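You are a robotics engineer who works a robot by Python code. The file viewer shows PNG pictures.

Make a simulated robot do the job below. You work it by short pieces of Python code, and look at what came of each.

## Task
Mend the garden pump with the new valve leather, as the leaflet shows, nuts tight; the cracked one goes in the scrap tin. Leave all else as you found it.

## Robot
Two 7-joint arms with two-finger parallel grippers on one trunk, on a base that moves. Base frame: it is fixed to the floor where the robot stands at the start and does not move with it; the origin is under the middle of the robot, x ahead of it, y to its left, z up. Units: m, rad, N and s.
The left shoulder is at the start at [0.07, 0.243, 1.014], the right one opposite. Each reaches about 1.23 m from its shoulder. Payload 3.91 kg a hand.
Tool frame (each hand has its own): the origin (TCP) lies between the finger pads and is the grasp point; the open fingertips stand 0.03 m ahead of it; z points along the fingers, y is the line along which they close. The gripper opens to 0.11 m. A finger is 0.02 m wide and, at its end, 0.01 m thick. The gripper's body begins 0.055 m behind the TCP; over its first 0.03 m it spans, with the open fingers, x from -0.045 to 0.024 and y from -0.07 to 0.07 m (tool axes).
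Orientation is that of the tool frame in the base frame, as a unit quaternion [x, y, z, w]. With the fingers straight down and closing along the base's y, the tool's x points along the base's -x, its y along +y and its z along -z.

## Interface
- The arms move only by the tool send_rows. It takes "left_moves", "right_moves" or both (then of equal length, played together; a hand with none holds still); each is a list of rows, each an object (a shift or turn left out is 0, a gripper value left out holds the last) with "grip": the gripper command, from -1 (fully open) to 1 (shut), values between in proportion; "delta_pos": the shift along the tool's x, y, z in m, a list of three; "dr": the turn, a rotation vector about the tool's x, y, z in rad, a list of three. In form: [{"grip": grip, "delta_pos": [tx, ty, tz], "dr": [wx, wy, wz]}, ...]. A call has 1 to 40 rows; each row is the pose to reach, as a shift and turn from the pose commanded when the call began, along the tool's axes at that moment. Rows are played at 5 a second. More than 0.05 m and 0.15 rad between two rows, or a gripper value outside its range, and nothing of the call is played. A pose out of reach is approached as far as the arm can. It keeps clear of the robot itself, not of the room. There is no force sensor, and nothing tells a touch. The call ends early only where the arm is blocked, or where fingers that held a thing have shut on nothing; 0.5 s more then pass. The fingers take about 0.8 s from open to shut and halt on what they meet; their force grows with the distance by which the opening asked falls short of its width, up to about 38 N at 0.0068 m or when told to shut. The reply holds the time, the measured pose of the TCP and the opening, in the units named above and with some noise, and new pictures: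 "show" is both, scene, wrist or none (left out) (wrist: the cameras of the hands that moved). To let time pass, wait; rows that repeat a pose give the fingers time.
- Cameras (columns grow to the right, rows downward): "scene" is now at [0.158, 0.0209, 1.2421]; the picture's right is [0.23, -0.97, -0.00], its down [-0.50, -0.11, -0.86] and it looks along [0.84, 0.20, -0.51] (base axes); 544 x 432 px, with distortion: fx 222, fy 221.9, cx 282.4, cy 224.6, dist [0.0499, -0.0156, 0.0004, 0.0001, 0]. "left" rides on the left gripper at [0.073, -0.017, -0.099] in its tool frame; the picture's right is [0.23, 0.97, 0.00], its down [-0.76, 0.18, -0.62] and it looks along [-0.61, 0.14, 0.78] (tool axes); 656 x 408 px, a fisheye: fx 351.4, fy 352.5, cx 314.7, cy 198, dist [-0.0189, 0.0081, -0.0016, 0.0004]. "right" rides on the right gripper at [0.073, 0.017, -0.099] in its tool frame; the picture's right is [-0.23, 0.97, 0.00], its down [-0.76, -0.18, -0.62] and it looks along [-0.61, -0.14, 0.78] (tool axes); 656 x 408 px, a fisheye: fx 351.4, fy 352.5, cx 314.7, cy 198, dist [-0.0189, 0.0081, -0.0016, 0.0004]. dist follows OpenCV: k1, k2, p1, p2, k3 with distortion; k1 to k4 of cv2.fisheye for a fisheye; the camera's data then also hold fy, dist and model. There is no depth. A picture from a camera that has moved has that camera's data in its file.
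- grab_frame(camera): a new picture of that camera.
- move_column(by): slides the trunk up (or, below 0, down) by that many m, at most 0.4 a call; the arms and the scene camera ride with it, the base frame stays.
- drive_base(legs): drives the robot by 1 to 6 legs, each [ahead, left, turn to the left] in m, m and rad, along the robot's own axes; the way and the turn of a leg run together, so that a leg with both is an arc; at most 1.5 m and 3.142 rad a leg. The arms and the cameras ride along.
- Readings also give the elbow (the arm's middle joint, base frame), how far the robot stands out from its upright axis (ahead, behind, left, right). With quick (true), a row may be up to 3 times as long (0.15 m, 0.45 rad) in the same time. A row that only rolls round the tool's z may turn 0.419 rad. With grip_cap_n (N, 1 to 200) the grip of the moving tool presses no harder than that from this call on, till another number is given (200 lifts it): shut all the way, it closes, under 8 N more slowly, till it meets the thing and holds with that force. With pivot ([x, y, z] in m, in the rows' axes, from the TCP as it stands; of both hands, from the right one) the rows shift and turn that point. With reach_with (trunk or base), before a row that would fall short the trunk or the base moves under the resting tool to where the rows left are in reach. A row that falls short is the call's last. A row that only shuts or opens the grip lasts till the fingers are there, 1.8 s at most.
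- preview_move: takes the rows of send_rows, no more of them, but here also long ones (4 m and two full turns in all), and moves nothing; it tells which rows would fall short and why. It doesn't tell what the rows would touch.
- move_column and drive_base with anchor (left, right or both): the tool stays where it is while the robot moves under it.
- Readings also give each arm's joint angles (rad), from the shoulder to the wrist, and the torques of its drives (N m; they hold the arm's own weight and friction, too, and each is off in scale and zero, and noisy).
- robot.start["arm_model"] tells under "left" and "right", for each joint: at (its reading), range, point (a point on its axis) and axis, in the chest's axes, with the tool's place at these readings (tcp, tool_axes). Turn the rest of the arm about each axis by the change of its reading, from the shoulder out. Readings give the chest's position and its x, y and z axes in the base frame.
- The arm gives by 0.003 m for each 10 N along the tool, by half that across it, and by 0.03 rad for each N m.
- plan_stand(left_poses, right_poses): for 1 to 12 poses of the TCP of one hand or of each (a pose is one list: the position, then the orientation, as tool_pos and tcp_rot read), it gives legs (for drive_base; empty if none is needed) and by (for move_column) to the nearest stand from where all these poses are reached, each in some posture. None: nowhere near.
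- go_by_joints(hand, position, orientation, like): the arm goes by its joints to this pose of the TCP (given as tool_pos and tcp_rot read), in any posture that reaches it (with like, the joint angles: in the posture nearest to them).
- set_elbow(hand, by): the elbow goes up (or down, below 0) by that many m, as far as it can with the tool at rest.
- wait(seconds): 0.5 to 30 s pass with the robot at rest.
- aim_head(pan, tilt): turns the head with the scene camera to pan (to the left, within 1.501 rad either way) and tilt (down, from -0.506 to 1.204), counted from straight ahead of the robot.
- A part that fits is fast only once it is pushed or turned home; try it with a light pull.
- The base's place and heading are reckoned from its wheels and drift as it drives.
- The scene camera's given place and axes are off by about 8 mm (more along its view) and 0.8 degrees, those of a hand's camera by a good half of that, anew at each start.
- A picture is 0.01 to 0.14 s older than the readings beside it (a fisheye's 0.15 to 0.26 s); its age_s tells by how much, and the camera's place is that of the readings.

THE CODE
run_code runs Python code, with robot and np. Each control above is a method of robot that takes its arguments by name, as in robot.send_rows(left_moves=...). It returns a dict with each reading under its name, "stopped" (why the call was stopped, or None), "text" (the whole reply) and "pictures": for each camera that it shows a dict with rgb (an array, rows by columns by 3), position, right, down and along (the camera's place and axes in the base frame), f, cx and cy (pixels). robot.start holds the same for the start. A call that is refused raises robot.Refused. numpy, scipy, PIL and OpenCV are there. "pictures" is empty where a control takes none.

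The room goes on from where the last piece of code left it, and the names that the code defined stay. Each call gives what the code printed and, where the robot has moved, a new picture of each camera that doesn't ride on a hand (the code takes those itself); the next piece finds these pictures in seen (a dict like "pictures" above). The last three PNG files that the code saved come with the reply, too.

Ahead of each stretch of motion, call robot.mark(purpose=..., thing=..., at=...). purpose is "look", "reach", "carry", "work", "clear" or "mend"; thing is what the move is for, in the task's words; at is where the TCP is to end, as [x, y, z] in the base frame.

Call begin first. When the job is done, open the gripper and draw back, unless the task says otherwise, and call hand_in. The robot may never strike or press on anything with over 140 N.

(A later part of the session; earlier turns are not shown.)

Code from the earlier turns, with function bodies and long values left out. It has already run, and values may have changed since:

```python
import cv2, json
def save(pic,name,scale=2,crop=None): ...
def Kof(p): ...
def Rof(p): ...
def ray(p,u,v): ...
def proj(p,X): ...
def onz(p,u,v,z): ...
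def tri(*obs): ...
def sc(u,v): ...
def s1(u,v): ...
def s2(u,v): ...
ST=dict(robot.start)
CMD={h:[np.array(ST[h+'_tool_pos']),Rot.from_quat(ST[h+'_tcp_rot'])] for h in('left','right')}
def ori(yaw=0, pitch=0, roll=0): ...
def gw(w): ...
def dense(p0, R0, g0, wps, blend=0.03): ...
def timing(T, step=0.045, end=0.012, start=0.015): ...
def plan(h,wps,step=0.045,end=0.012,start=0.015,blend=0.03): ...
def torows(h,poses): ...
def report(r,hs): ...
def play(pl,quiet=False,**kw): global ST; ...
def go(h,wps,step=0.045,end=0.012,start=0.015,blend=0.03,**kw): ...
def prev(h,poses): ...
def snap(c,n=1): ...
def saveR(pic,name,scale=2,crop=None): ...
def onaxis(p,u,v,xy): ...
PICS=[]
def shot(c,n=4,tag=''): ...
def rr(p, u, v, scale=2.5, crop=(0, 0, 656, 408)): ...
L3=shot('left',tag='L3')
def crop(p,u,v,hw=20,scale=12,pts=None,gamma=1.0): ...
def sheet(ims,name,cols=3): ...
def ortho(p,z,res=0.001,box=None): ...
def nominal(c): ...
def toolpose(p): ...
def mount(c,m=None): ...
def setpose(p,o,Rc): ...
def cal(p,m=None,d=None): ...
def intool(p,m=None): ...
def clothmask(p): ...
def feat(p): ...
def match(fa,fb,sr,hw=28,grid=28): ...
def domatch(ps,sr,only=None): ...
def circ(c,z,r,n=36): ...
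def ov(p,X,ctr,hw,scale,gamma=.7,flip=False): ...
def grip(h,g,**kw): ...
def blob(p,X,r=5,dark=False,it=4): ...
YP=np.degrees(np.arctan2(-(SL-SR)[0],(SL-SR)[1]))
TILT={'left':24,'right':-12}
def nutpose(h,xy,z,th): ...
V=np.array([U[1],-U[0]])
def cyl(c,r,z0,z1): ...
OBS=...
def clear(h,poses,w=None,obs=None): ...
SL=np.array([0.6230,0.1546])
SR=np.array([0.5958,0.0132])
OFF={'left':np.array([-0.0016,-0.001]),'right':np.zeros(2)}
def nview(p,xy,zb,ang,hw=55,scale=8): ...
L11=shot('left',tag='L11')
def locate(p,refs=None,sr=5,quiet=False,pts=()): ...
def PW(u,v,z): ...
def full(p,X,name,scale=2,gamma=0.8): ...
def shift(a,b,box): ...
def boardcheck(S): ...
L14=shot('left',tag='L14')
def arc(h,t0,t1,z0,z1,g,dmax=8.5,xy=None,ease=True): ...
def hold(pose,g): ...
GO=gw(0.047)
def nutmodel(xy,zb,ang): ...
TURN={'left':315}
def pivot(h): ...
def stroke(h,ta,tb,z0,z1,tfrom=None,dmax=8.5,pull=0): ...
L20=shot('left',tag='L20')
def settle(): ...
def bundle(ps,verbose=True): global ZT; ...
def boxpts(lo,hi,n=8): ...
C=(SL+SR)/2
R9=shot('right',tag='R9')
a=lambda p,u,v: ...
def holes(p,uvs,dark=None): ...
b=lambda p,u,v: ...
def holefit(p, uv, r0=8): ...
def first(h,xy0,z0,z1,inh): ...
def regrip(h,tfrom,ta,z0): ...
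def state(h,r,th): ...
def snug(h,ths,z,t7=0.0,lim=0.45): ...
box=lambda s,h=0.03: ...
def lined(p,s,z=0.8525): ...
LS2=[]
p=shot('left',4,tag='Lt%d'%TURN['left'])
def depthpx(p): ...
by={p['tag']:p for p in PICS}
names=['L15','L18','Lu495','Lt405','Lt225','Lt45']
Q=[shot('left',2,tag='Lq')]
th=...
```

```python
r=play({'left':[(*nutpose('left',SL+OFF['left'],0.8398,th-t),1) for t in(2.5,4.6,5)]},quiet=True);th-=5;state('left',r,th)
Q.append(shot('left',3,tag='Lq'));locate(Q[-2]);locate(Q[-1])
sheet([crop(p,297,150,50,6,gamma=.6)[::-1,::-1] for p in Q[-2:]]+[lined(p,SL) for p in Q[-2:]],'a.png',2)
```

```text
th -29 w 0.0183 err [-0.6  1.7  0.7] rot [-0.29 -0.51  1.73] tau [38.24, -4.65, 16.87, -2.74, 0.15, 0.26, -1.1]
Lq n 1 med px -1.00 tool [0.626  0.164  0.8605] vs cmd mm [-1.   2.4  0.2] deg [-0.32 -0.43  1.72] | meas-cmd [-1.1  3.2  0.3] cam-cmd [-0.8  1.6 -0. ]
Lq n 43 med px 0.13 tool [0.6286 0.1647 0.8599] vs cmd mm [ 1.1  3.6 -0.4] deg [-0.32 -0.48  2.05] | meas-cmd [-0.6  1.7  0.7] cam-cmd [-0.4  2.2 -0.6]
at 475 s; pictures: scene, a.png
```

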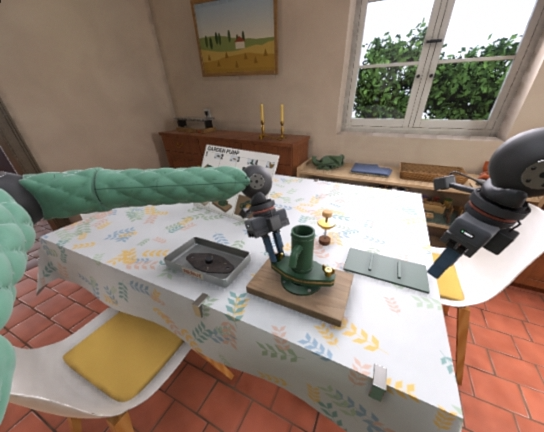

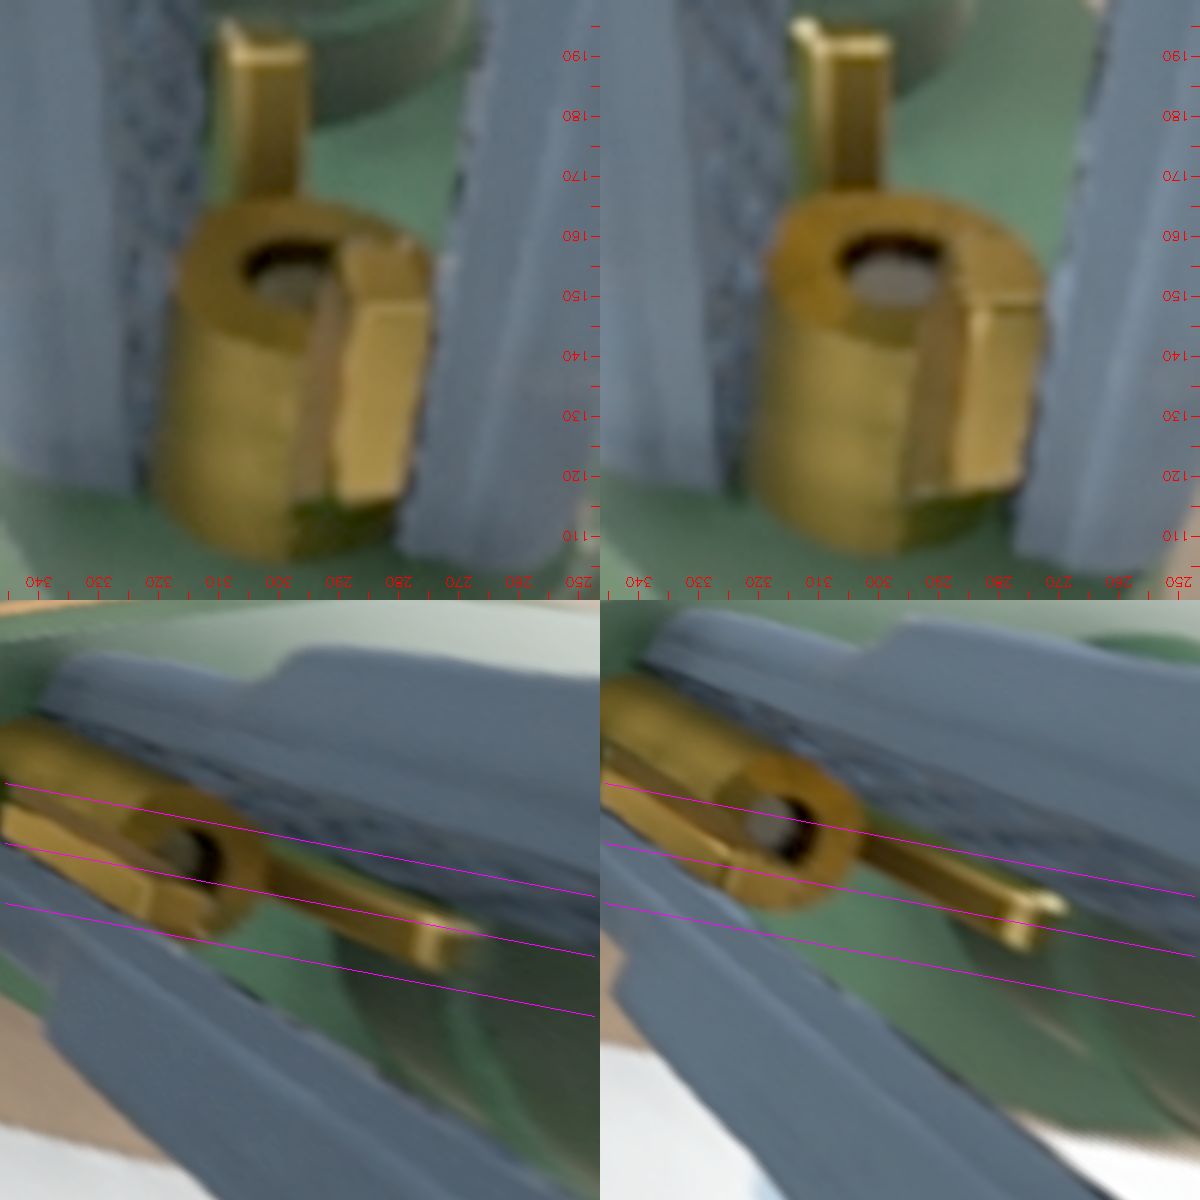

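```python
PLh=np.array([0.775,0.20,0.96])
robot.mark(purpose='clear',thing='left wing nut',at=PLh.tolist())
r=grip('left',GO);L46=shot('left',2,tag='L46')
pl=plan('left',[(CMD['left'][0]+[0.002,0.002,0.04],),(PLh,ori(-50,10),gw(0.05))],blend=0.02);clear('left',pl)
r=play({'left':pl});L47=shot('left',2,tag='L47');saveR(L47,'a.png',1.5)
OBS['spout']=np.vstack([cyl(C-V*d,0.012,0.85,z) for d,z in((0.04,.92),(0.055,.917),(0.07,.912))])
for tl in(-12,-20,-26):
    TILT['right']=tl
    for t in(-50,-60,-67): print(tl,t,end=' ');clear('right',[(*nutpose('right',SR,0.84,t),gw(0.04))],obs=['barrel','spout'])
```

```text
left pos [0.6278 0.1625 0.8598] err mm [ 0.2  1.4 -0.6] rot err deg [-0.21 -0.24  0.26] w 0.0475 
   q [1.698, 0.934, -1.669, 2.061, 2.016, -1.367, -1.19] tau [37.31, -4.13, 16.75, -1.48, 1.05, -0.74, -0.59]
{'barrel': (0.0211, 't1', 0), 'spout': (0.0618, 't1', 0), 'plunger': (0.1493, 't2', 13)}
left pos [0.7744 0.2017 0.9623] err mm [-0.6  1.7  2.3] rot err deg [-0.02  0.01  0.01] w 0.0503 
   q [1.95, 0.838, -1.792, 1.84, 1.806, -1.389, 0.103] tau [42.6, -7.93, 17.13, -3.16, 0.22, -0.58, -0.42]
-12 -50 {'barrel': (0.0109, 'body', 0), 'spout': (0.0018, 'body', 0)}
-12 -60 {'barrel': (0.0009, 'body', 0), 'spout': (0.0003, 'body', 0)}
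-12 -67 {'barrel': (0.0, 'body', 0), 'spout': (0.0, 'body', 0)}
-20 -50 {'barrel': (0.0138, 't2', 0), 'spout': (0.0104, 'body', 0)}
-20 -60 {'barrel': (0.01, 'f2', 0), 'spout': (0.0018, 'body', 0)}
-20 -67 {'barrel': (0.0042, 'body', 0), 'spout': (0.0, 'body', 0)}
-26 -50 {'barrel': (0.0135, 't2', 0), 'spout': (0.0147, 'body', 0)}
-26 -60 {'barrel': (0.011, 't2', 0), 'spout': (0.0064, 'body', 0)}
-26 -67 {'barrel': (0.0079, 'f2', 0), 'spout': (0.0005, 'body', 0)}
at 479 s; pictures: scene, a.png
```

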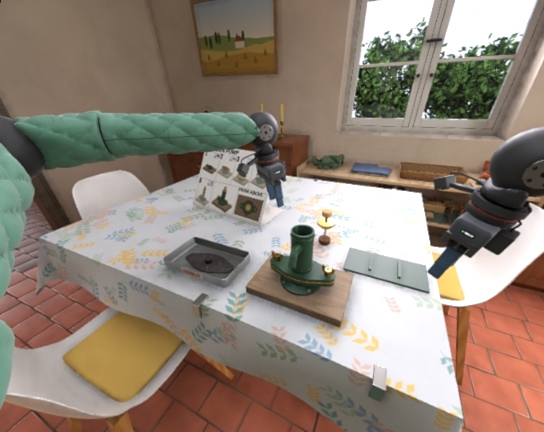

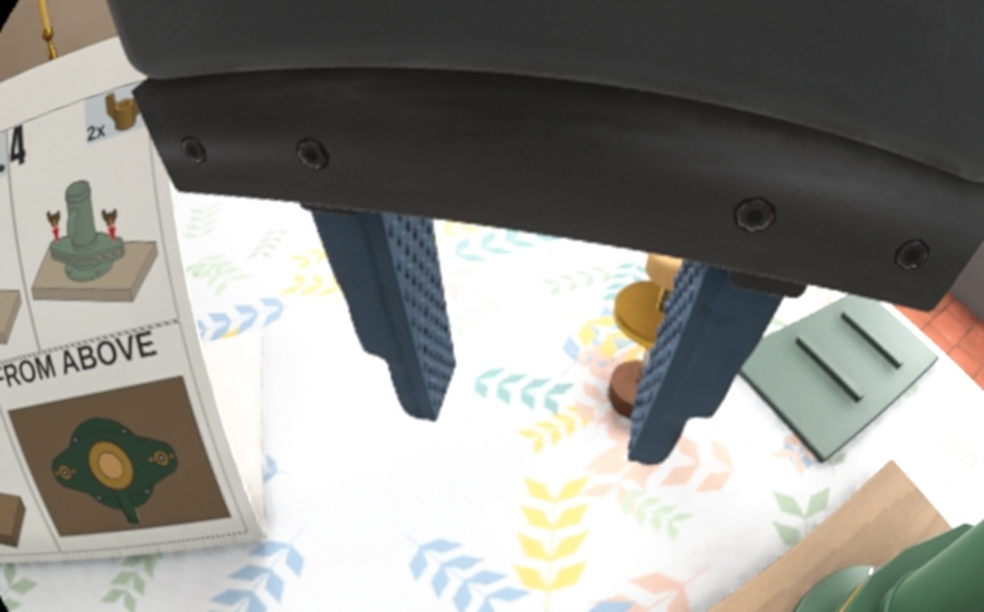

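```python
TILT['right']=-26;OFF['right']=np.array([0.0008,-0.0006]);th=-25
pg,Rg=nutpose('right',SR+OFF['right'],0.8405,th)
pl=plan('right',[(pg+[-0.005,-0.03,0.065],Rg),(pg+[0,0,0.035],Rg,gw(0.04)),(pg,Rg,gw(0.038))],end=0.006,blend=0.025);clear('right',pl)
rr_=prev('right',pl+arc('right',th,-60,0.84,0.84,1))
if 'every row is in reach' in rr_['text']:
    robot.mark(purpose='reach',thing='right wing nut',at=pg.tolist())
    r=play({'right':pl});R30=shot('right',2,tag='R30')
    sheet([crop(R30,305,160,75,4,gamma=.6)[::-1,::-1],lined(R30,SR)],'a.png',2)
```

```text
{'barrel': (0.0248, 't2', 10), 'spout': (0.0398, 't2', 8), 'plunger': (0.1881, 't1', 9)}
every row is in reach
right pos [0.5882 0.0034 0.8617] err mm [-2.4 -1.2  1. ] rot err deg [-0.16 -0.31 -0.  ] w 0.0394 
   q [1.618, 0.703, -1.559, 2.3, -1.817, 1.225, 0.703] tau [38.97, 2.46, 13.56, -1.83, -0.24, 0.15, -0.02]
at 482 s; pictures: scene, a.png
```

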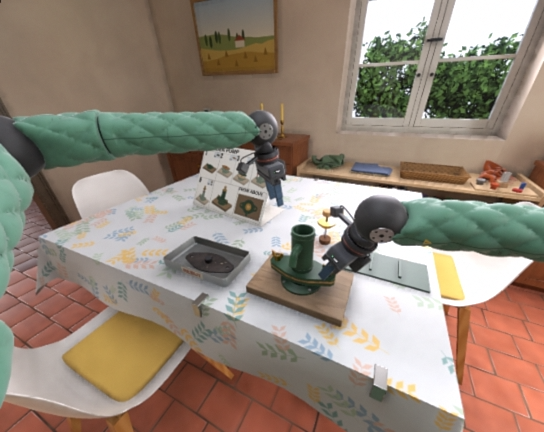

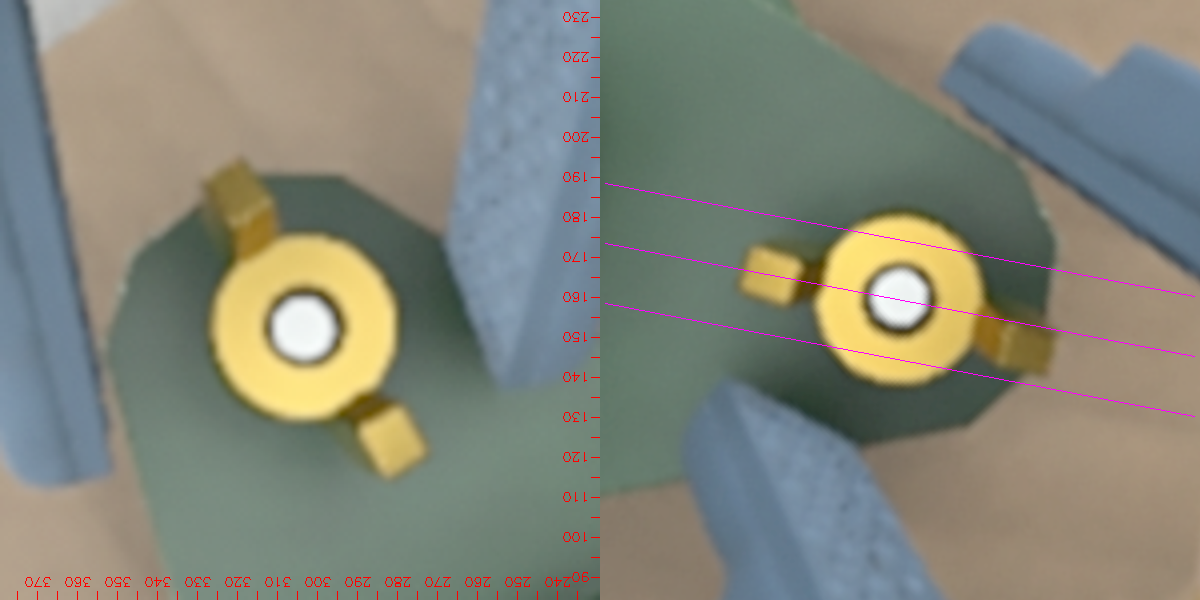

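```python
robot.mark(purpose='work',thing='right wing nut',at=nutpose('right',SR,0.84,-45)[0].tolist())
r=grip('right',1);Q=[shot('right',2,tag='Rq')]
for t1 in(-37,-45,-52,-59):
    r=play({'right':arc('right',th,t1,0.8403,0.8402,1,5)},quiet=True);th=t1;state('right',r,th);Q.append(shot('right',2,tag='Rq'))
    if r['stopped'] or r['right_width']>0.0176: break
sheet([lined(p,SR) for p in Q],'a.png',3)
```

```text
right pos [0.5871 0.0047 0.8607] err mm [-3.5  0.1 -0. ] rot err deg [ 0.14 -0.16  0.07] w 0.0158 
   q [1.616, 0.705, -1.557, 2.3, -1.813, 1.222, 0.702] tau [38.76, 2.73, 13.97, -3.49, -0.85, 0.24, 0.07]
th -37 w 0.0164 err [-2.9 -0.2  0.9] rot [0.08 0.2  0.97] tau [40.42, 2.72, 12.9, -2.05, -0.46, 1.19, 0.4]
th -45 w 0.0163 err [-3.5 -1.1 -0.3] rot [ 0.16 -0.01  0.88] tau [39.28, 3.93, 13.5, -3.7, -0.57, 0.13, 0.01]
th -52 w 0.0163 err [-2.8 -1.3 -0.3] rot [0.08 0.04 0.79] tau [39.21, 4.07, 14.09, -3.73, -0.83, -0.04, 0.17]
th -59 w 0.0163 err [-3.6  0.4 -0. ] rot [0.07 0.03 1.03] tau [40.73, 3.76, 14.3, -3.72, -0.94, 0.13, 0.2]
at 485 s; pictures: scene, a.png
```

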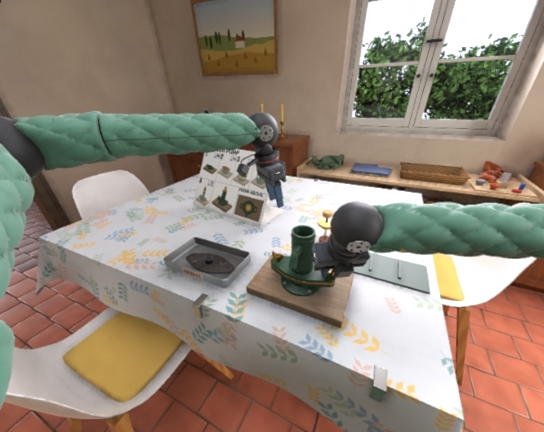

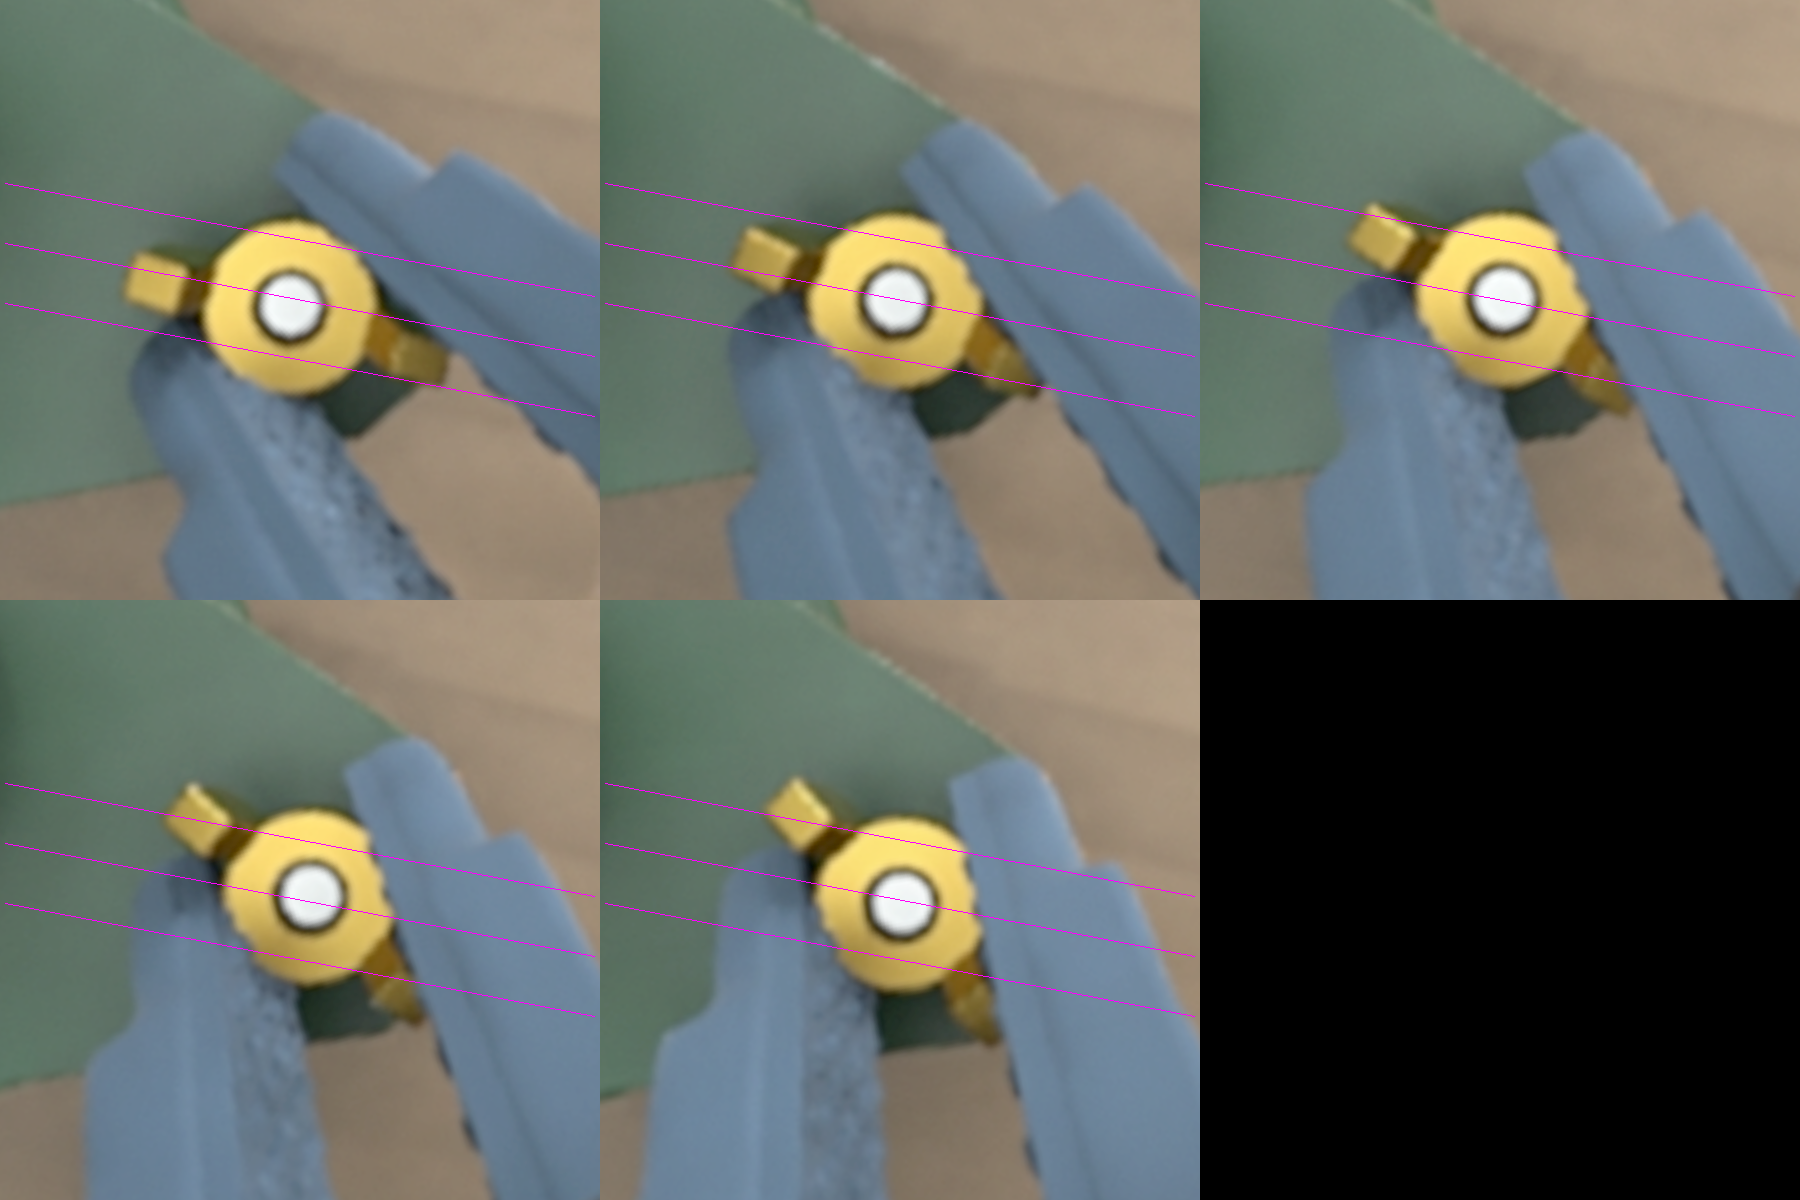

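```python
def nutang(p,s=SR):
    im=ortho(cal(p),0.8525,0.0002,box(s))[0].astype(int);m=(im[...,0]-im[...,2]>55)&(im[...,2]<0.55*im[...,0])
    hubm=(im[...,0]>215)&(im[...,1]>180);ys,xs=np.nonzero(hubm);cy,cx=(ys.mean(),xs.mean()) if len(ys)>200 else (150,150)
    ys,xs=np.nonzero(m);rad=np.hypot(ys-cy,xs-cx);k=(rad>55)&(rad<88);an=np.arctan2(-(xs[k]-cx),-(ys[k]-cy))
    return round(float((np.degrees(np.angle(np.exp(2j*an).mean()))/2-(YP+90)+90)%180-90),1)
print([nutang(p) for p in [R30]+Q])
back=arc('right',th,58,0.8402,0.8402,gw(0.044),ease=False);clear('right',back,obs=['barrel','spout']);rr_=prev('right',back)
```

```text
[-5.9, -10.6, -19.7, -24.3, -34.6, -41.4]
{'barrel': (0.01, 't1', 13), 'spout': (0.0146, 'body', 0)}
every row is in reach
at 485 s; pictures: scene
```

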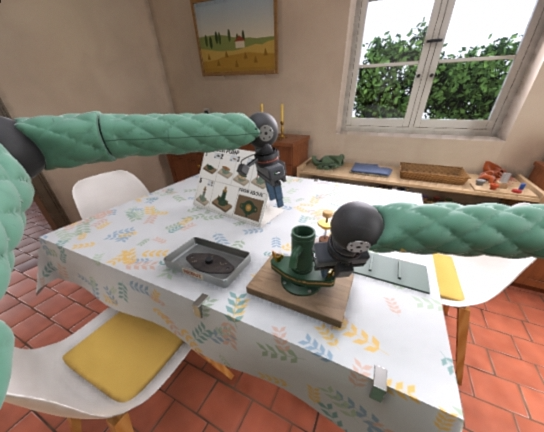

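```python
OFF['right']=np.array([0.0003,-0.0006]);G44=gw(0.045)
back=arc('right',th,56,0.8402,0.8402,G44,ease=False);th=56
r=play({'right':hold(CMD['right'],G44)+back+hold(back[-1],1)});Q=[shot('right',2,tag='Rq')];w0=r['right_width'];a0=nutang(Q[0])-th;print('nut',a0+th)
for t1 in(44,34,26,18,10):
    r=play({'right':arc('right',th,t1,0.8402,0.8402,1,5)},quiet=True);th=t1;e=state('right',r,th);Q.append(shot('right',2,tag='Rq'));an=nutang(Q[-1]);slip=(an-th-a0+90)%180-90;print('   nut',an,'slip',slip)
    if r['stopped'] or slip>9 or e>1.6: break
sheet([lined(p,SR) for p in Q],'a.png',3)
```

```text
right pos [0.6017 0.007  0.8609] err mm [-1.2  1.4  0.5] rot err deg [-0.28 -0.27  0.24] w 0.0325 
   q [1.534, 0.641, -1.475, 2.035, -1.204, 1.396, -0.986] tau [42.29, 0.93, 15.14, 0.97, 0.82, -0.21, -0.03]
nut -47.099999999999994
th 44 w 0.0321 err [-0.1  0.8  0.5] rot [-0.2  -0.25  0.9 ] tau [41.97, 2.38, 14.88, 1.12, 0.91, -0.3, 0.33]
   nut -37.4 slip 21.69999999999999
at 490 s; pictures: scene, a.png
```

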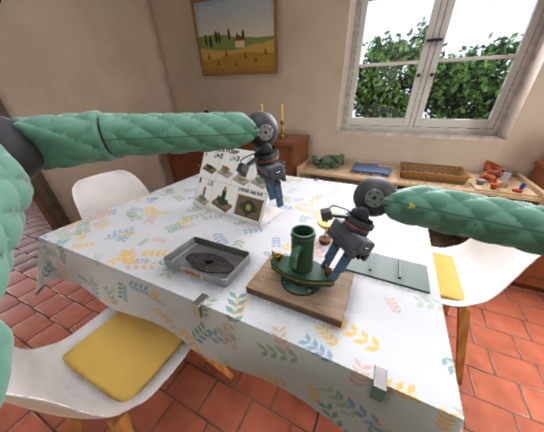

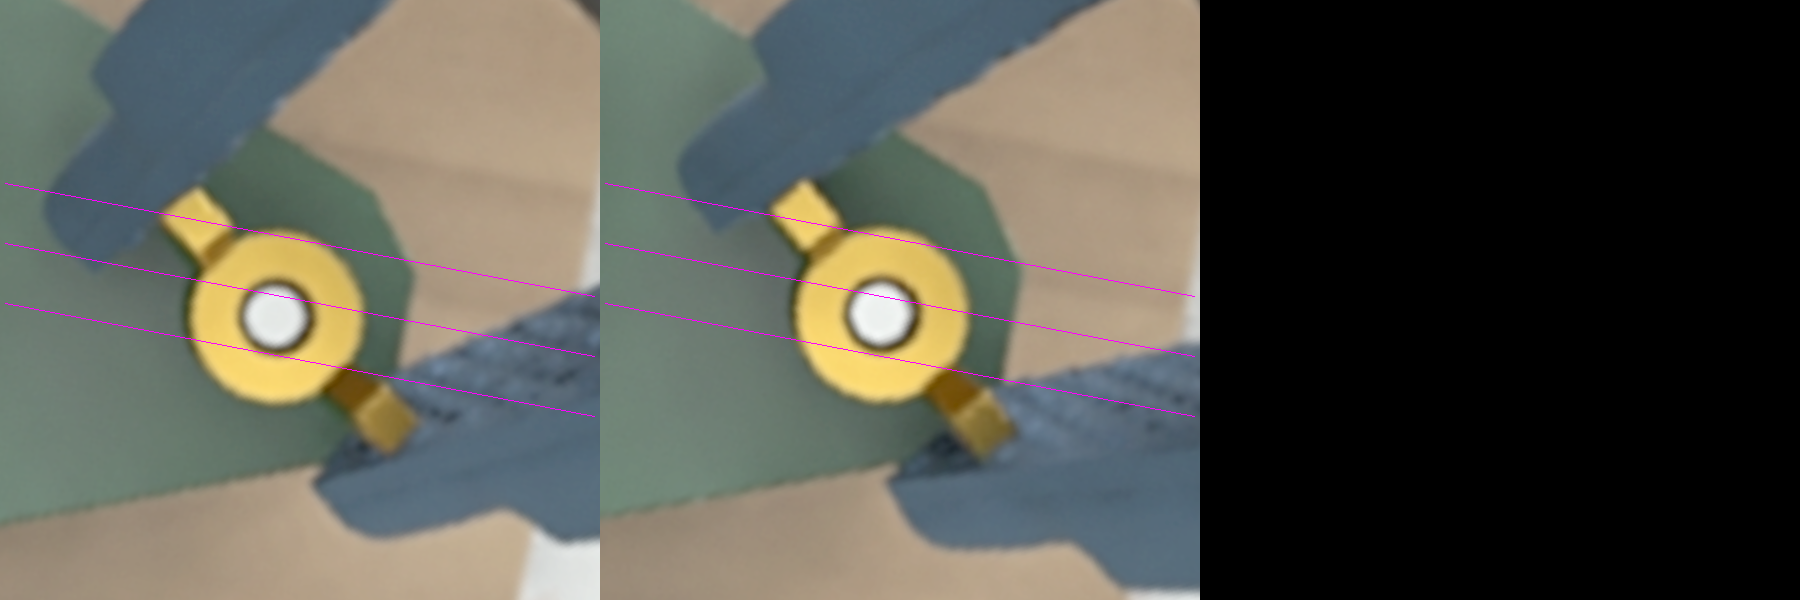

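```python
for tl in(-34,-40,-45):
    TILT['right']=tl
    for t in(-65,-75,-85,-95): print(tl,t,end=' ');clear('right',[(*nutpose('right',SR,0.8412,t),gw(0.022))],obs=['barrel','spout'])
    prev('right',[(*nutpose('right',SR,0.8412,t),-1) for t in(30,0,-30,-60,-75,-85,-95)])
TILT['right']=-26
Xs=np.vstack([[*(C-V*d),z] for d in np.arange(0.03,0.09,0.01) for z in np.arange(0.85,0.93,0.01)])
sheet([ov(L20,Xs,[*(C-V*0.06),0.88],80,5,flip=True)],'a.png',1)
```

```text
-34 -65 {'barrel': (0.0167, 'f2', 0), 'spout': (0.0071, 'body', 0)}
-34 -75 {'barrel': (0.0139, 'f2', 0), 'spout': (0.0, 'body', 0)}
-34 -85 {'barrel': (0.0019, 'body', 0), 'spout': (0.0, 'body', 0)}
-34 -95 {'barrel': (0.0, 'body', 0), 'spout': (0.0, 'body', 0)}
every row is in reach
-40 -65 {'barrel': (0.0177, 'f2', 0), 'spout': (0.0101, 'body', 0)}
-40 -75 {'barrel': (0.0146, 'f2', 0), 'spout': (0.0017, 'body', 0)}
-40 -85 {'barrel': (0.0099, 'body', 0), 'spout': (0.0, 'body', 0)}
-40 -95 {'barrel': (0.0, 'body', 0), 'spout': (0.0, 'body', 0)}
every row is in reach
-45 -65 {'barrel': (0.0183, 't2', 0), 'spout': (0.0133, 'body', 0)}
-45 -75 {'barrel': (0.0153, 'f2', 0), 'spout': (0.0022, 'body', 0)}
-45 -85 {'barrel': (0.0132, 'f2', 0), 'spout': (0.0, 'body', 0)}
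-45 -95 {'barrel': (0.0038, 'body', 0), 'spout': (0.0, 'body', 0)}
every row is in reach
at 490 s; pictures: scene, a.png
```

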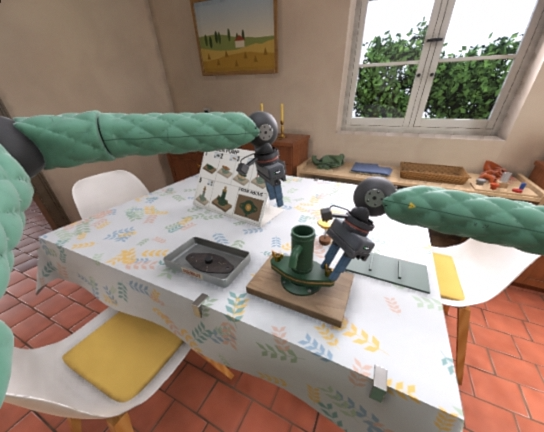

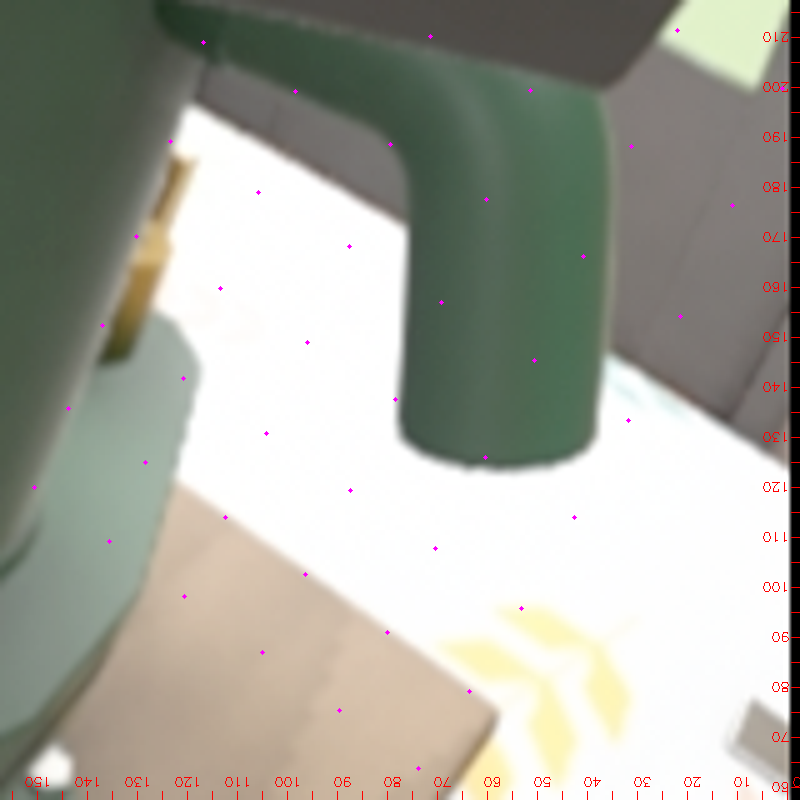

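```python
ci=intool(R9)
for q in((222,375),(1153,232),(135,230),(1204,110)):
    o,d=ray(ci,*rr(R9,*q,2)[1:]);print(o+d*(0.024-o[0])/d[0])
ctr=[(0.025,0.907),(0.035,0.907),(0.045,0.906),(0.053,0.903),(0.058,0.896),(0.061,0.888),(0.065,0.88),(0.068,0.873)]
sph=np.random.RandomState(0).randn(400,3);sph/=np.linalg.norm(sph,axis=1)[:,None]
OBS['spout']=np.vstack([np.r_[C-V*d,z]+0.0095*sph for d,z in ctr])
def clear2(poses,hl):
    out={}
    for k,(p,R,g) in enumerate(poses):
        ww=max((1-g)*0.055,0.02)
        B={'f':([-.01,-ww/2-.02,-.055],[.01,ww/2+.02,.01]),'t':([-.01,-ww/2-.011,0],[.01,ww/2+.011,.03]),'body':([-.024,-hl,-.115],[.024,hl,-.055]),'box':([-.05,-.03,-.13],[0,.03,-.07]),'cam':([.055,0,-.13],[.095,.04,-.09])}
        for on in('barrel','spout'):
            Xo=R.inv().apply(OBS[on]-p)
            for bn,(lo,hi) in B.items():
                d=np.linalg.norm(np.maximum(0,np.maximum(np.array(lo)-Xo,Xo-hi)),axis=1).min()
                if on not in out or d<out[on][0]: out[on]=(round(float(d),4),bn,k)
    print(out)
for tl in(-34,-40):
    TILT['right']=tl
    for t in(-65,-72,-80,-88): print(tl,t,end=' ');clear2([(*nutpose('right',SR,0.8412,t),1)],0.061)
TILT['right']=-26
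sheet([ov(L20,OBS['spout'][::9],[*(C-V*0.06),0.88],80,4,flip=True),ov(L3,OBS['spout'][::9],[*(C-V*0.05),0.9],40,8,flip=True)],'a.png',2)
```

```text
[ 0.024   0.0524 -0.0556]
[ 0.024  -0.0512 -0.0556]
[ 0.024   0.0526 -0.0731]
[ 0.024  -0.0509 -0.0733]
-34 -65 {'barrel': (0.0175, 'f', 0), 'spout': (0.0202, 'body', 0)}
-34 -72 {'barrel': (0.0154, 'f', 0), 'spout': (0.0152, 'body', 0)}
-34 -80 {'barrel': (0.0093, 'body', 0), 'spout': (0.0092, 'body', 0)}
-34 -88 {'barrel': (0.0009, 'body', 0), 'spout': (0.003, 'body', 0)}
-40 -65 {'barrel': (0.0185, 'f', 0), 'spout': (0.0233, 'body', 0)}
-40 -72 {'barrel': (0.0163, 'f', 0), 'spout': (0.0166, 'body', 0)}
-40 -80 {'barrel': (0.0146, 'f', 0), 'spout': (0.0097, 'body', 0)}
-40 -88 {'barrel': (0.0079, 'body', 0), 'spout': (0.003, 'body', 0)}
at 490 s; pictures: a.png
```

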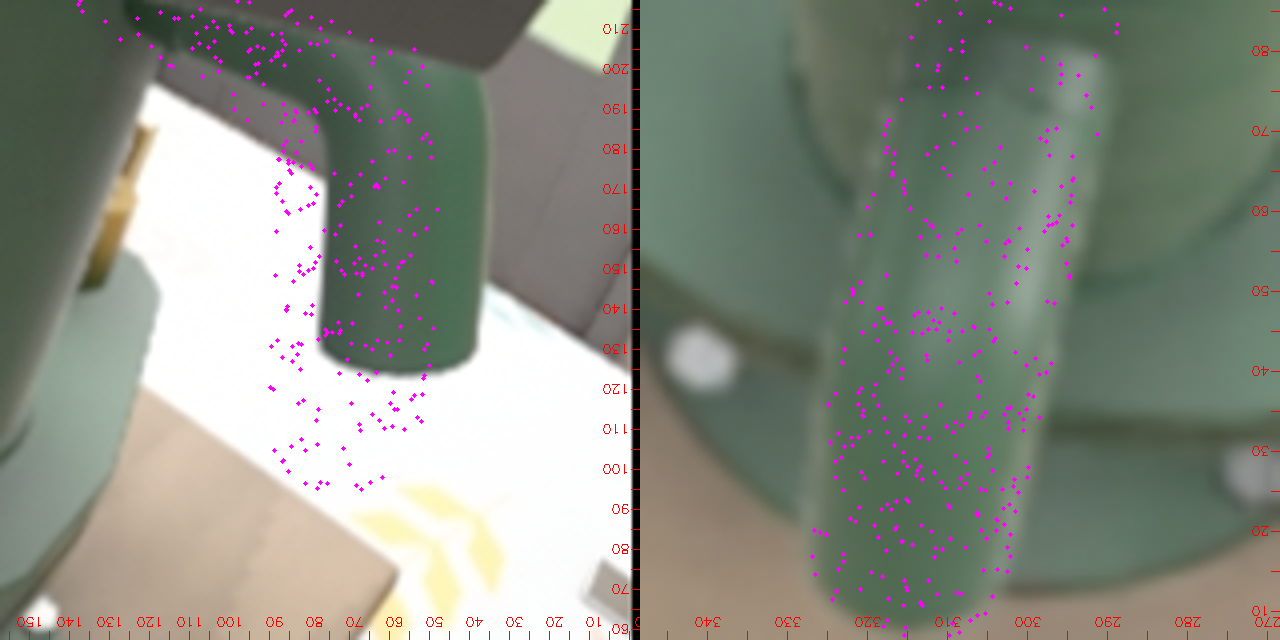

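```python
ctr=[(0.025,0.907),(0.035,0.907),(0.045,0.907),(0.056,0.905),(0.063,0.898),(0.067,0.889),(0.071,0.88)]
OBS['spout']=np.vstack([np.r_[C-V*d,z]+0.0108*sph for d,z in ctr])
back=[];n=13
for u in np.arange(1,n+1)/n:
    TILT['right']=-26-12*u;back.append((*nutpose('right',SR+OFF['right'],0.8402+0.001*u,44-102*u),G44))
clear2(back,0.056);clear2(arc('right',-58,-86,0.8412,0.8412,1),0.056)
r=play({'right':hold(CMD['right'],G44)+back+hold(back[-1],1)});th=-58;Q=[shot('right',2,tag='Rq')]
for t1 in(-70,-78,-86):
    if r['stopped'] or (t1!=-70 and r['right_width']>0.0178): break
    r=play({'right':arc('right',th,t1,0.8412,0.8412,1,5)},quiet=True);th=t1;state('right',r,th);Q.append(shot('right',2,tag='Rq'))
sheet([lined(p,SR) for p in Q],'a.png',2)
```

```text
{'barrel': (0.0097, 't', 12), 'spout': (0.0314, 'body', 12)}
{'barrel': (0.0094, 'body', 4), 'spout': (0.0087, 'body', 4)}
right pos [0.5814 0.0076 0.8603] err mm [-1.6 -0.   1.4] rot err deg [ 0.28 -0.07  0.02] w 0.0157 
   q [1.55, 0.634, -1.543, 2.409, -2.236, 1.484, 1.428] tau [39.71, 6.05, 13.47, -2.32, -0.91, 0.98, 0.07]
th -70 w 0.0166 err [-3.5  0.1  0.4] rot [ 0.21 -0.2   0.86] tau [38.75, 3.73, 13.11, -2.85, -0.27, 0.55, 0.17]
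th -78 w 0.0171 err [-2.7 -1.   0.3] rot [ 0.02 -0.32  1.27] tau [40.62, 3.92, 15.26, -1.22, -0.76, -0.21, 0.15]
th -86 w 0.0164 err [-1.3 -0.1  0.3] rot [ 0.19 -0.26  0.61] tau [39.69, 2.7, 13.01, -2.58, -0.13, 0.38, 0.19]
at 497 s; pictures: scene, a.png
```

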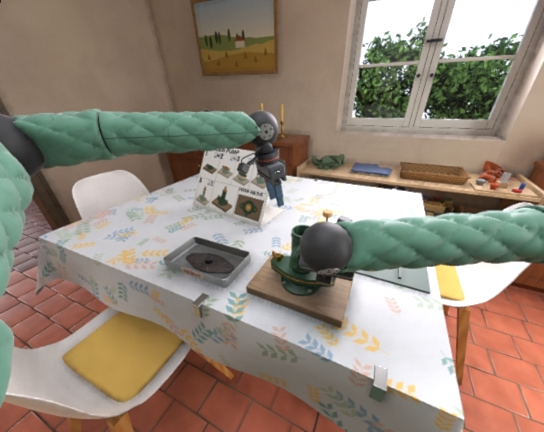

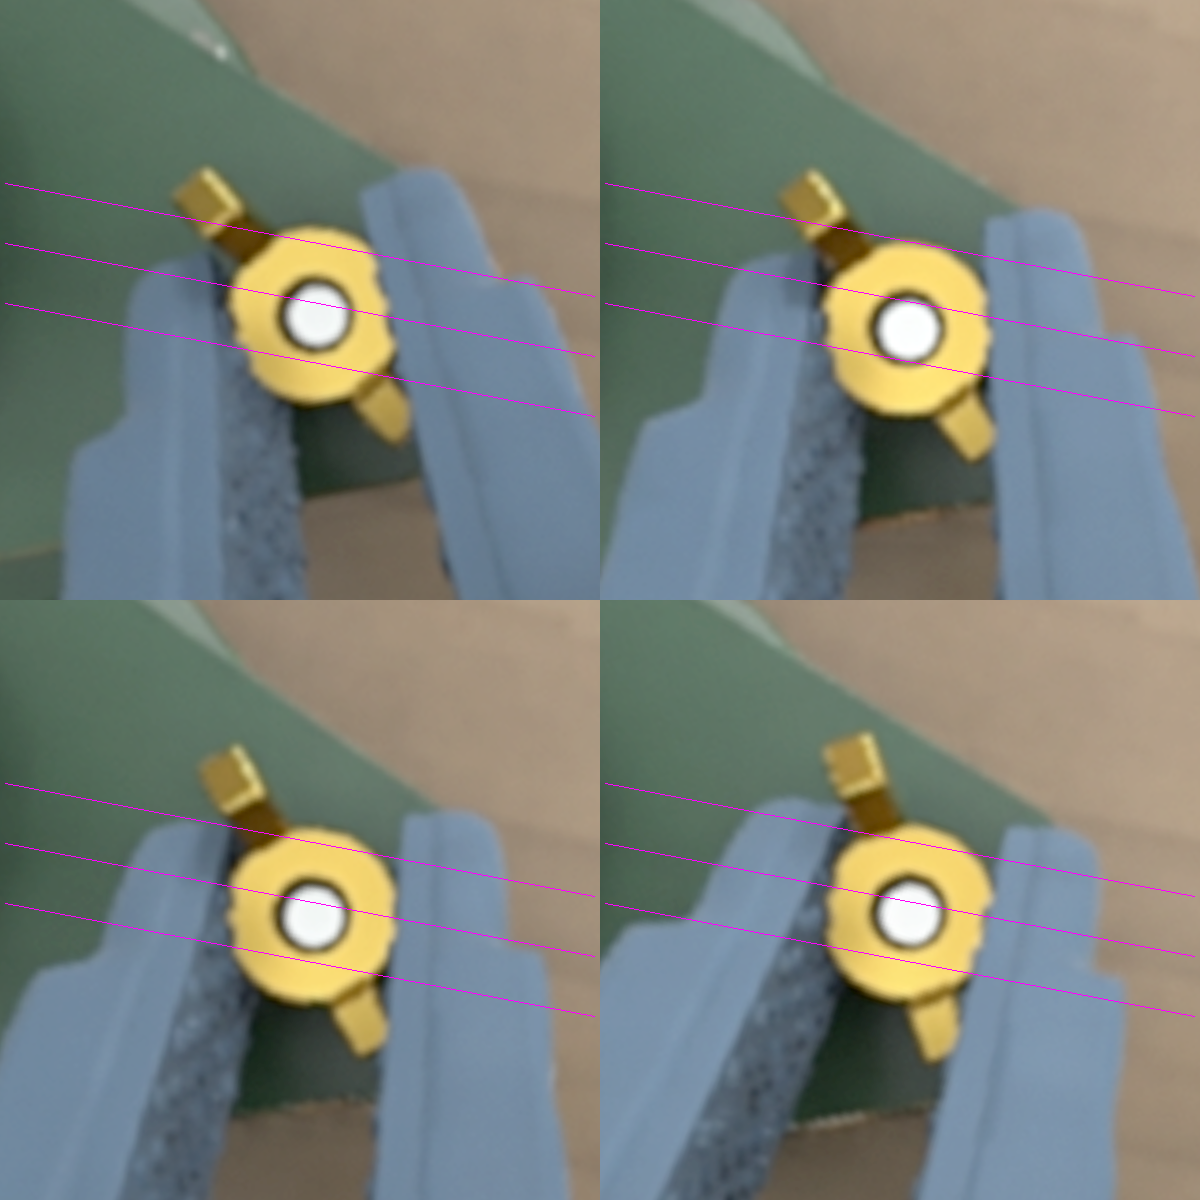

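```python
def circfit(P_):
    A_=np.c_[2*P_,np.ones(len(P_))]
    w=np.ones(len(P_))
    for k in range(6):
        x=np.linalg.lstsq(A_*w[:,None],(P_**2).sum(1)*w,rcond=None)[0];rad=np.sqrt(x[2]+x[0]**2+x[1]**2);e=np.linalg.norm(P_-x[:2],axis=1)-rad;w=1/(1+(e/(1.5*np.median(abs(e))+1e-9))**2)
    return x[:2],rad
def studdepth(p,s,show=None):
    c=cal(p);res=0.00005;im=ortho(c,0.843,res,box(s,0.0125))[0].astype(np.float32)[:500,:500]
    yel=im[...,0]-im[...,2];g=cv2.GaussianBlur(yel,(0,0),25);g[:170]=g[330:]=999;g[:,:170]=g[:,330:]=999
    cy,cx=np.unravel_index(g.argmin(),g.shape);ch=np.array([cx,cy],float)
    def prof(F,c0,a_,rs): return cv2.remap(F,(c0[0]+rs*np.cos(a_)).astype(np.float32)[None],(c0[1]+rs*np.sin(a_)).astype(np.float32)[None],cv2.INTER_LINEAR)[0]
    As=np.linspace(0,2*np.pi,72,endpoint=False)
    for it in range(3):
        P_=[]
        for a_ in As:
            rs=np.arange(115,60,-.5);v=prof(im[...,0],ch,a_,rs);k=np.argmax(v<0.65*v[:14].mean())
            if k: P_.append(ch+rs[k]*np.array([np.cos(a_),np.sin(a_)]))
        ch,rh=circfit(np.array(P_))
    cs=ch.copy()
    for it in range(3):
        P_=[]
        for a_ in As:
            rs=np.arange(20,95,.5);v=prof(im[...,2],cs,a_,rs);k=np.argmax(v<0.55*v[:30].mean())
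            if k: P_.append(cs+rs[k]*np.array([np.cos(a_),np.sin(a_)]))
        cs,rs_=circfit(np.array(P_))
    off=-np.array([cs[1]-ch[1],cs[0]-ch[0]])*res;v=c['position']-np.r_[s,0.843];tn=v[:2]/v[2]
    if show is not None:
        a_=np.ascontiguousarray((255*(im/255)**.6).astype(np.uint8));cv2.circle(a_,tuple(int(x) for x in ch),int(rh),(255,0,255),1);cv2.circle(a_,tuple(int(x) for x in cs),int(rs_),(0,255,255),1);cv2.putText(a_,p['tag'],(10,30),0,1,(255,0,0),2);show.append(a_)
    return round(float(off@tn/(tn@tn))*1e3,2),round(float(np.cross(off,tn)/np.linalg.norm(tn))*1e3,2),round(float(np.linalg.norm(tn)),2)
by={p['tag']:p for p in PICS};sh=[]
for n in['R2','R3','R4','Ru135','Ru225','Ru315','Ru405','Rt405','Rt315','Rt225','Rt135','R26','R27','R28','R29']:
    try: print(n,studdepth(by[n],SR,sh if n in('R2','R3','Ru315','R26','R28','R29') else None))
    except Exception as e: print(n,'fail',e)
sheet(sh,'a.png',3)
sheet([crop(p,297,151,20,12,gamma=.6)[::-1,::-1] for p in(L11,L14,by['Lt45'],L46)],'b.png',2)
```

```text
R2 (1.9, -0.07, 0.31)
R3 (1.78, 0.12, 0.39)
R4 (1.54, 0.04, 0.39)
Ru135 (2.1, -0.01, 0.38)
Ru225 (2.65, -0.13, 0.37)
Ru315 (3.2, -0.18, 0.37)
Ru405 (2.84, -0.03, 0.38)
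Rt405 (3.19, -0.02, 0.37)
Rt315 (3.08, -0.16, 0.36)
Rt225 (2.43, -0.08, 0.37)
Rt135 (2.34, -0.01, 0.37)
R26 (1.87, 0.04, 0.39)
R27 (1.93, 0.03, 0.39)
R28 (1.68, -0.1, 0.37)
R29 (1.78, 0.0, 0.28)
at 497 s; pictures: a.png, b.png
```

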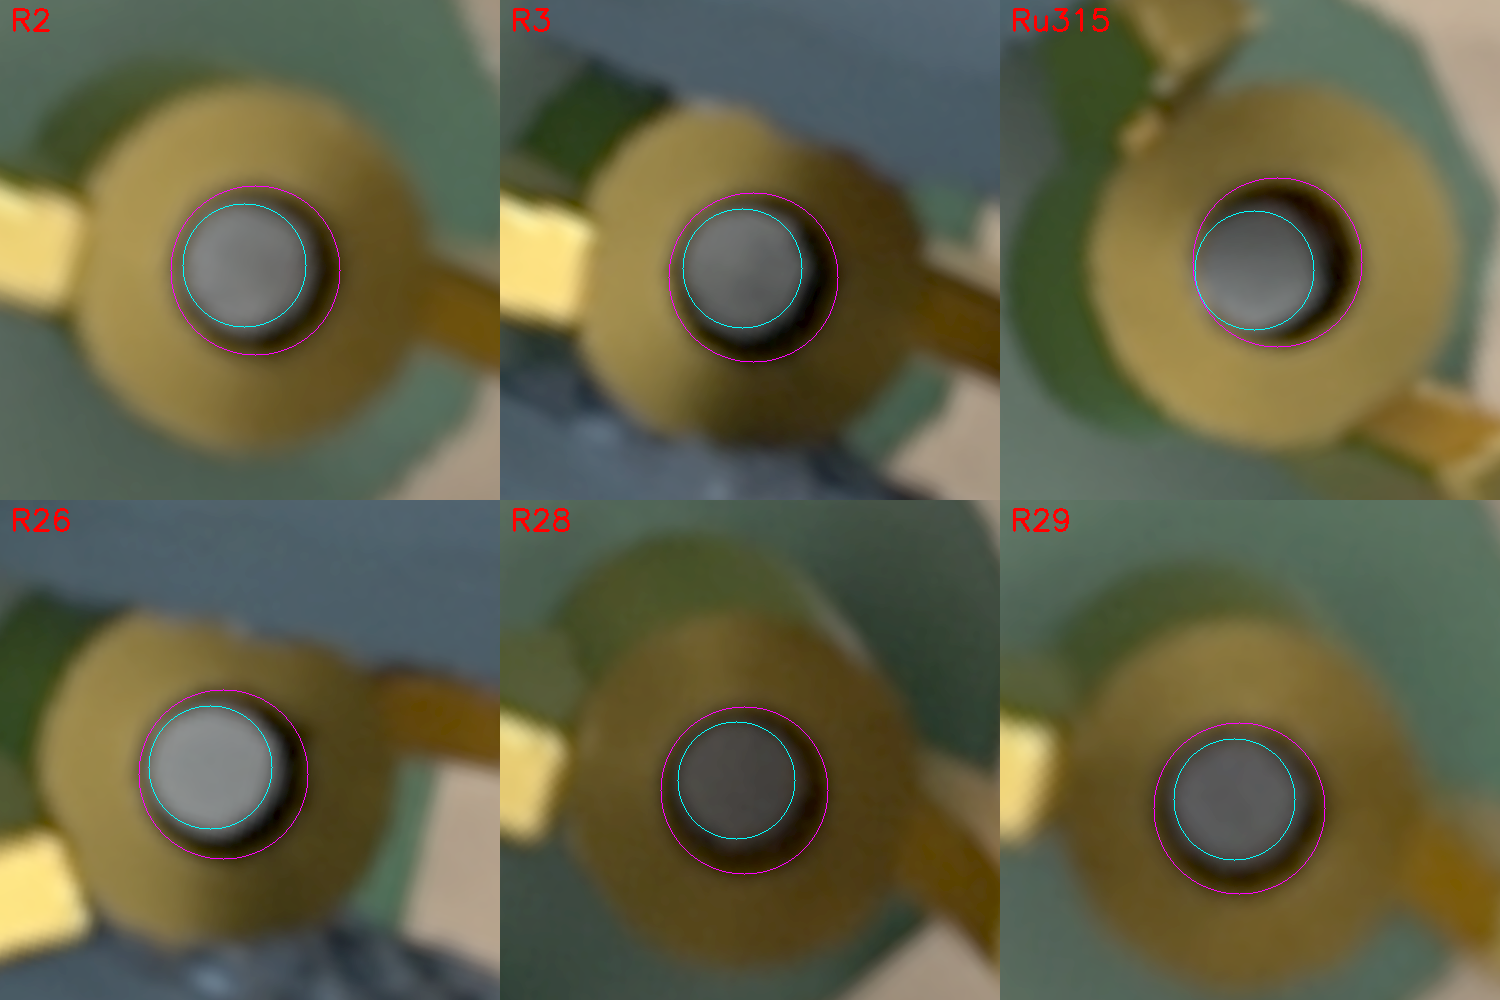

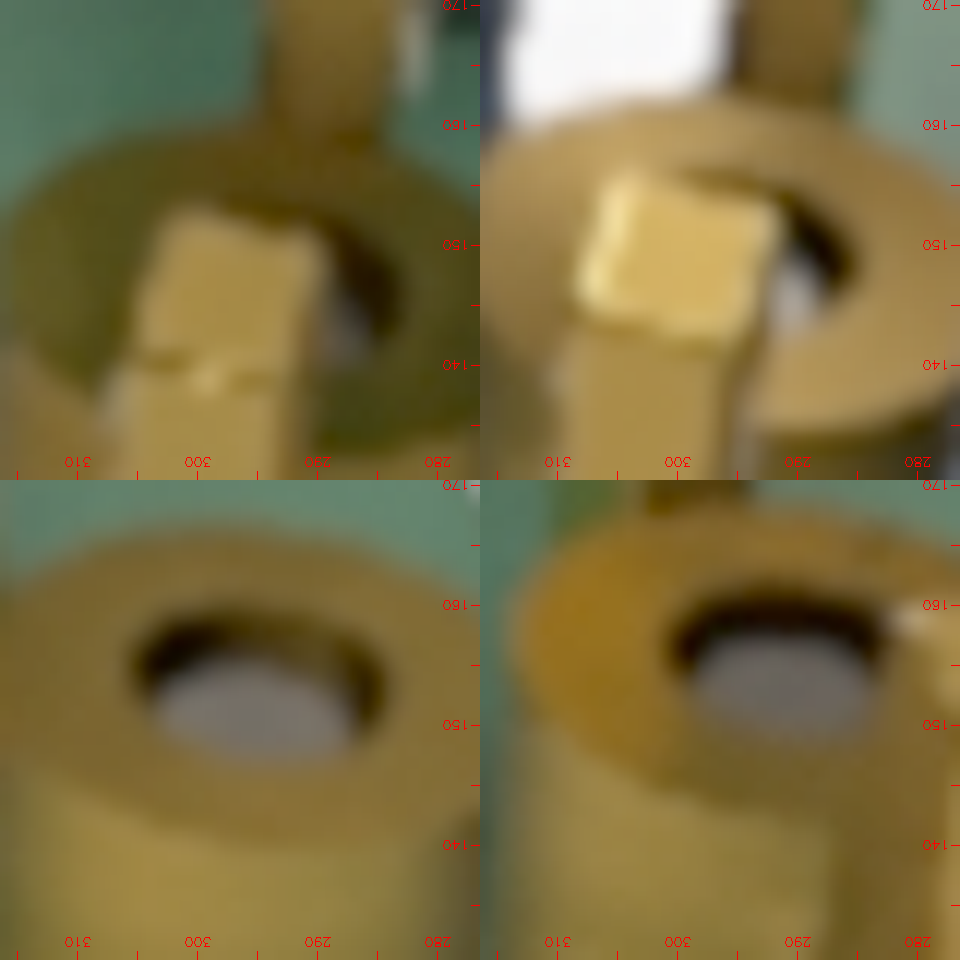

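```python
import inspect
for h in CMD: print(h, CMD[h][0], CMD[h][1].as_quat())
print(ST['text'])
```

```text
left [0.775 0.2   0.96 ] [ 0.421   0.9029 -0.0368  0.079 ]
right [0.5821 0.0143 0.8589] [ 0.9438 -0.0564  0.325   0.0194]
t: 497.5
left_tool_pos: [0.7759, 0.2024, 0.9619]
left_tcp_rot: [0.422, 0.902, -0.038, 0.079]
left_width: 0.0503
left_joint angles: [1.958, 0.836, -1.801, 1.84, 1.812, -1.384, 0.101]
left_joint torques: [42.8, -6.27, 17.85, -4.12, 0.47, -0.61, -0.4]
left_elbow: [0.4331, 0.6195, 1.1523]
right_tool_pos: [0.5808, 0.0142, 0.8592]
right_tcp_rot: [0.943, -0.052, 0.327, 0.016]
right_width: 0.0164
right_joint angles: [1.609, 0.485, -1.604, 2.356, -2.189, 1.789, 1.918]
right_joint torques: [39.69, 2.7, 13.01, -2.58, -0.13, 0.38, 0.19]
right_elbow: [0.5644, -0.4645, 1.026]
right joints allow a turn about the tool's z of: [1.222, -5.585]
trunk travel left (down, up): [-0.457, 0.483]
robot x, y, heading: [0.0039, -0.0025, -0.002]
stands out: [0.828, 0.27, 0.71, 0.537]
chest position: [0.0076, 0.0019, 1.0116]
chest axes: [[1.0, -0.0001, -0.0089], [0.0001, 1.0, -0.0013], [0.0089, 0.0013, 1.0]]
head pan, tilt: [0.232, 0.529]
at 497 s; pictures: none, as the robot has not moved
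```

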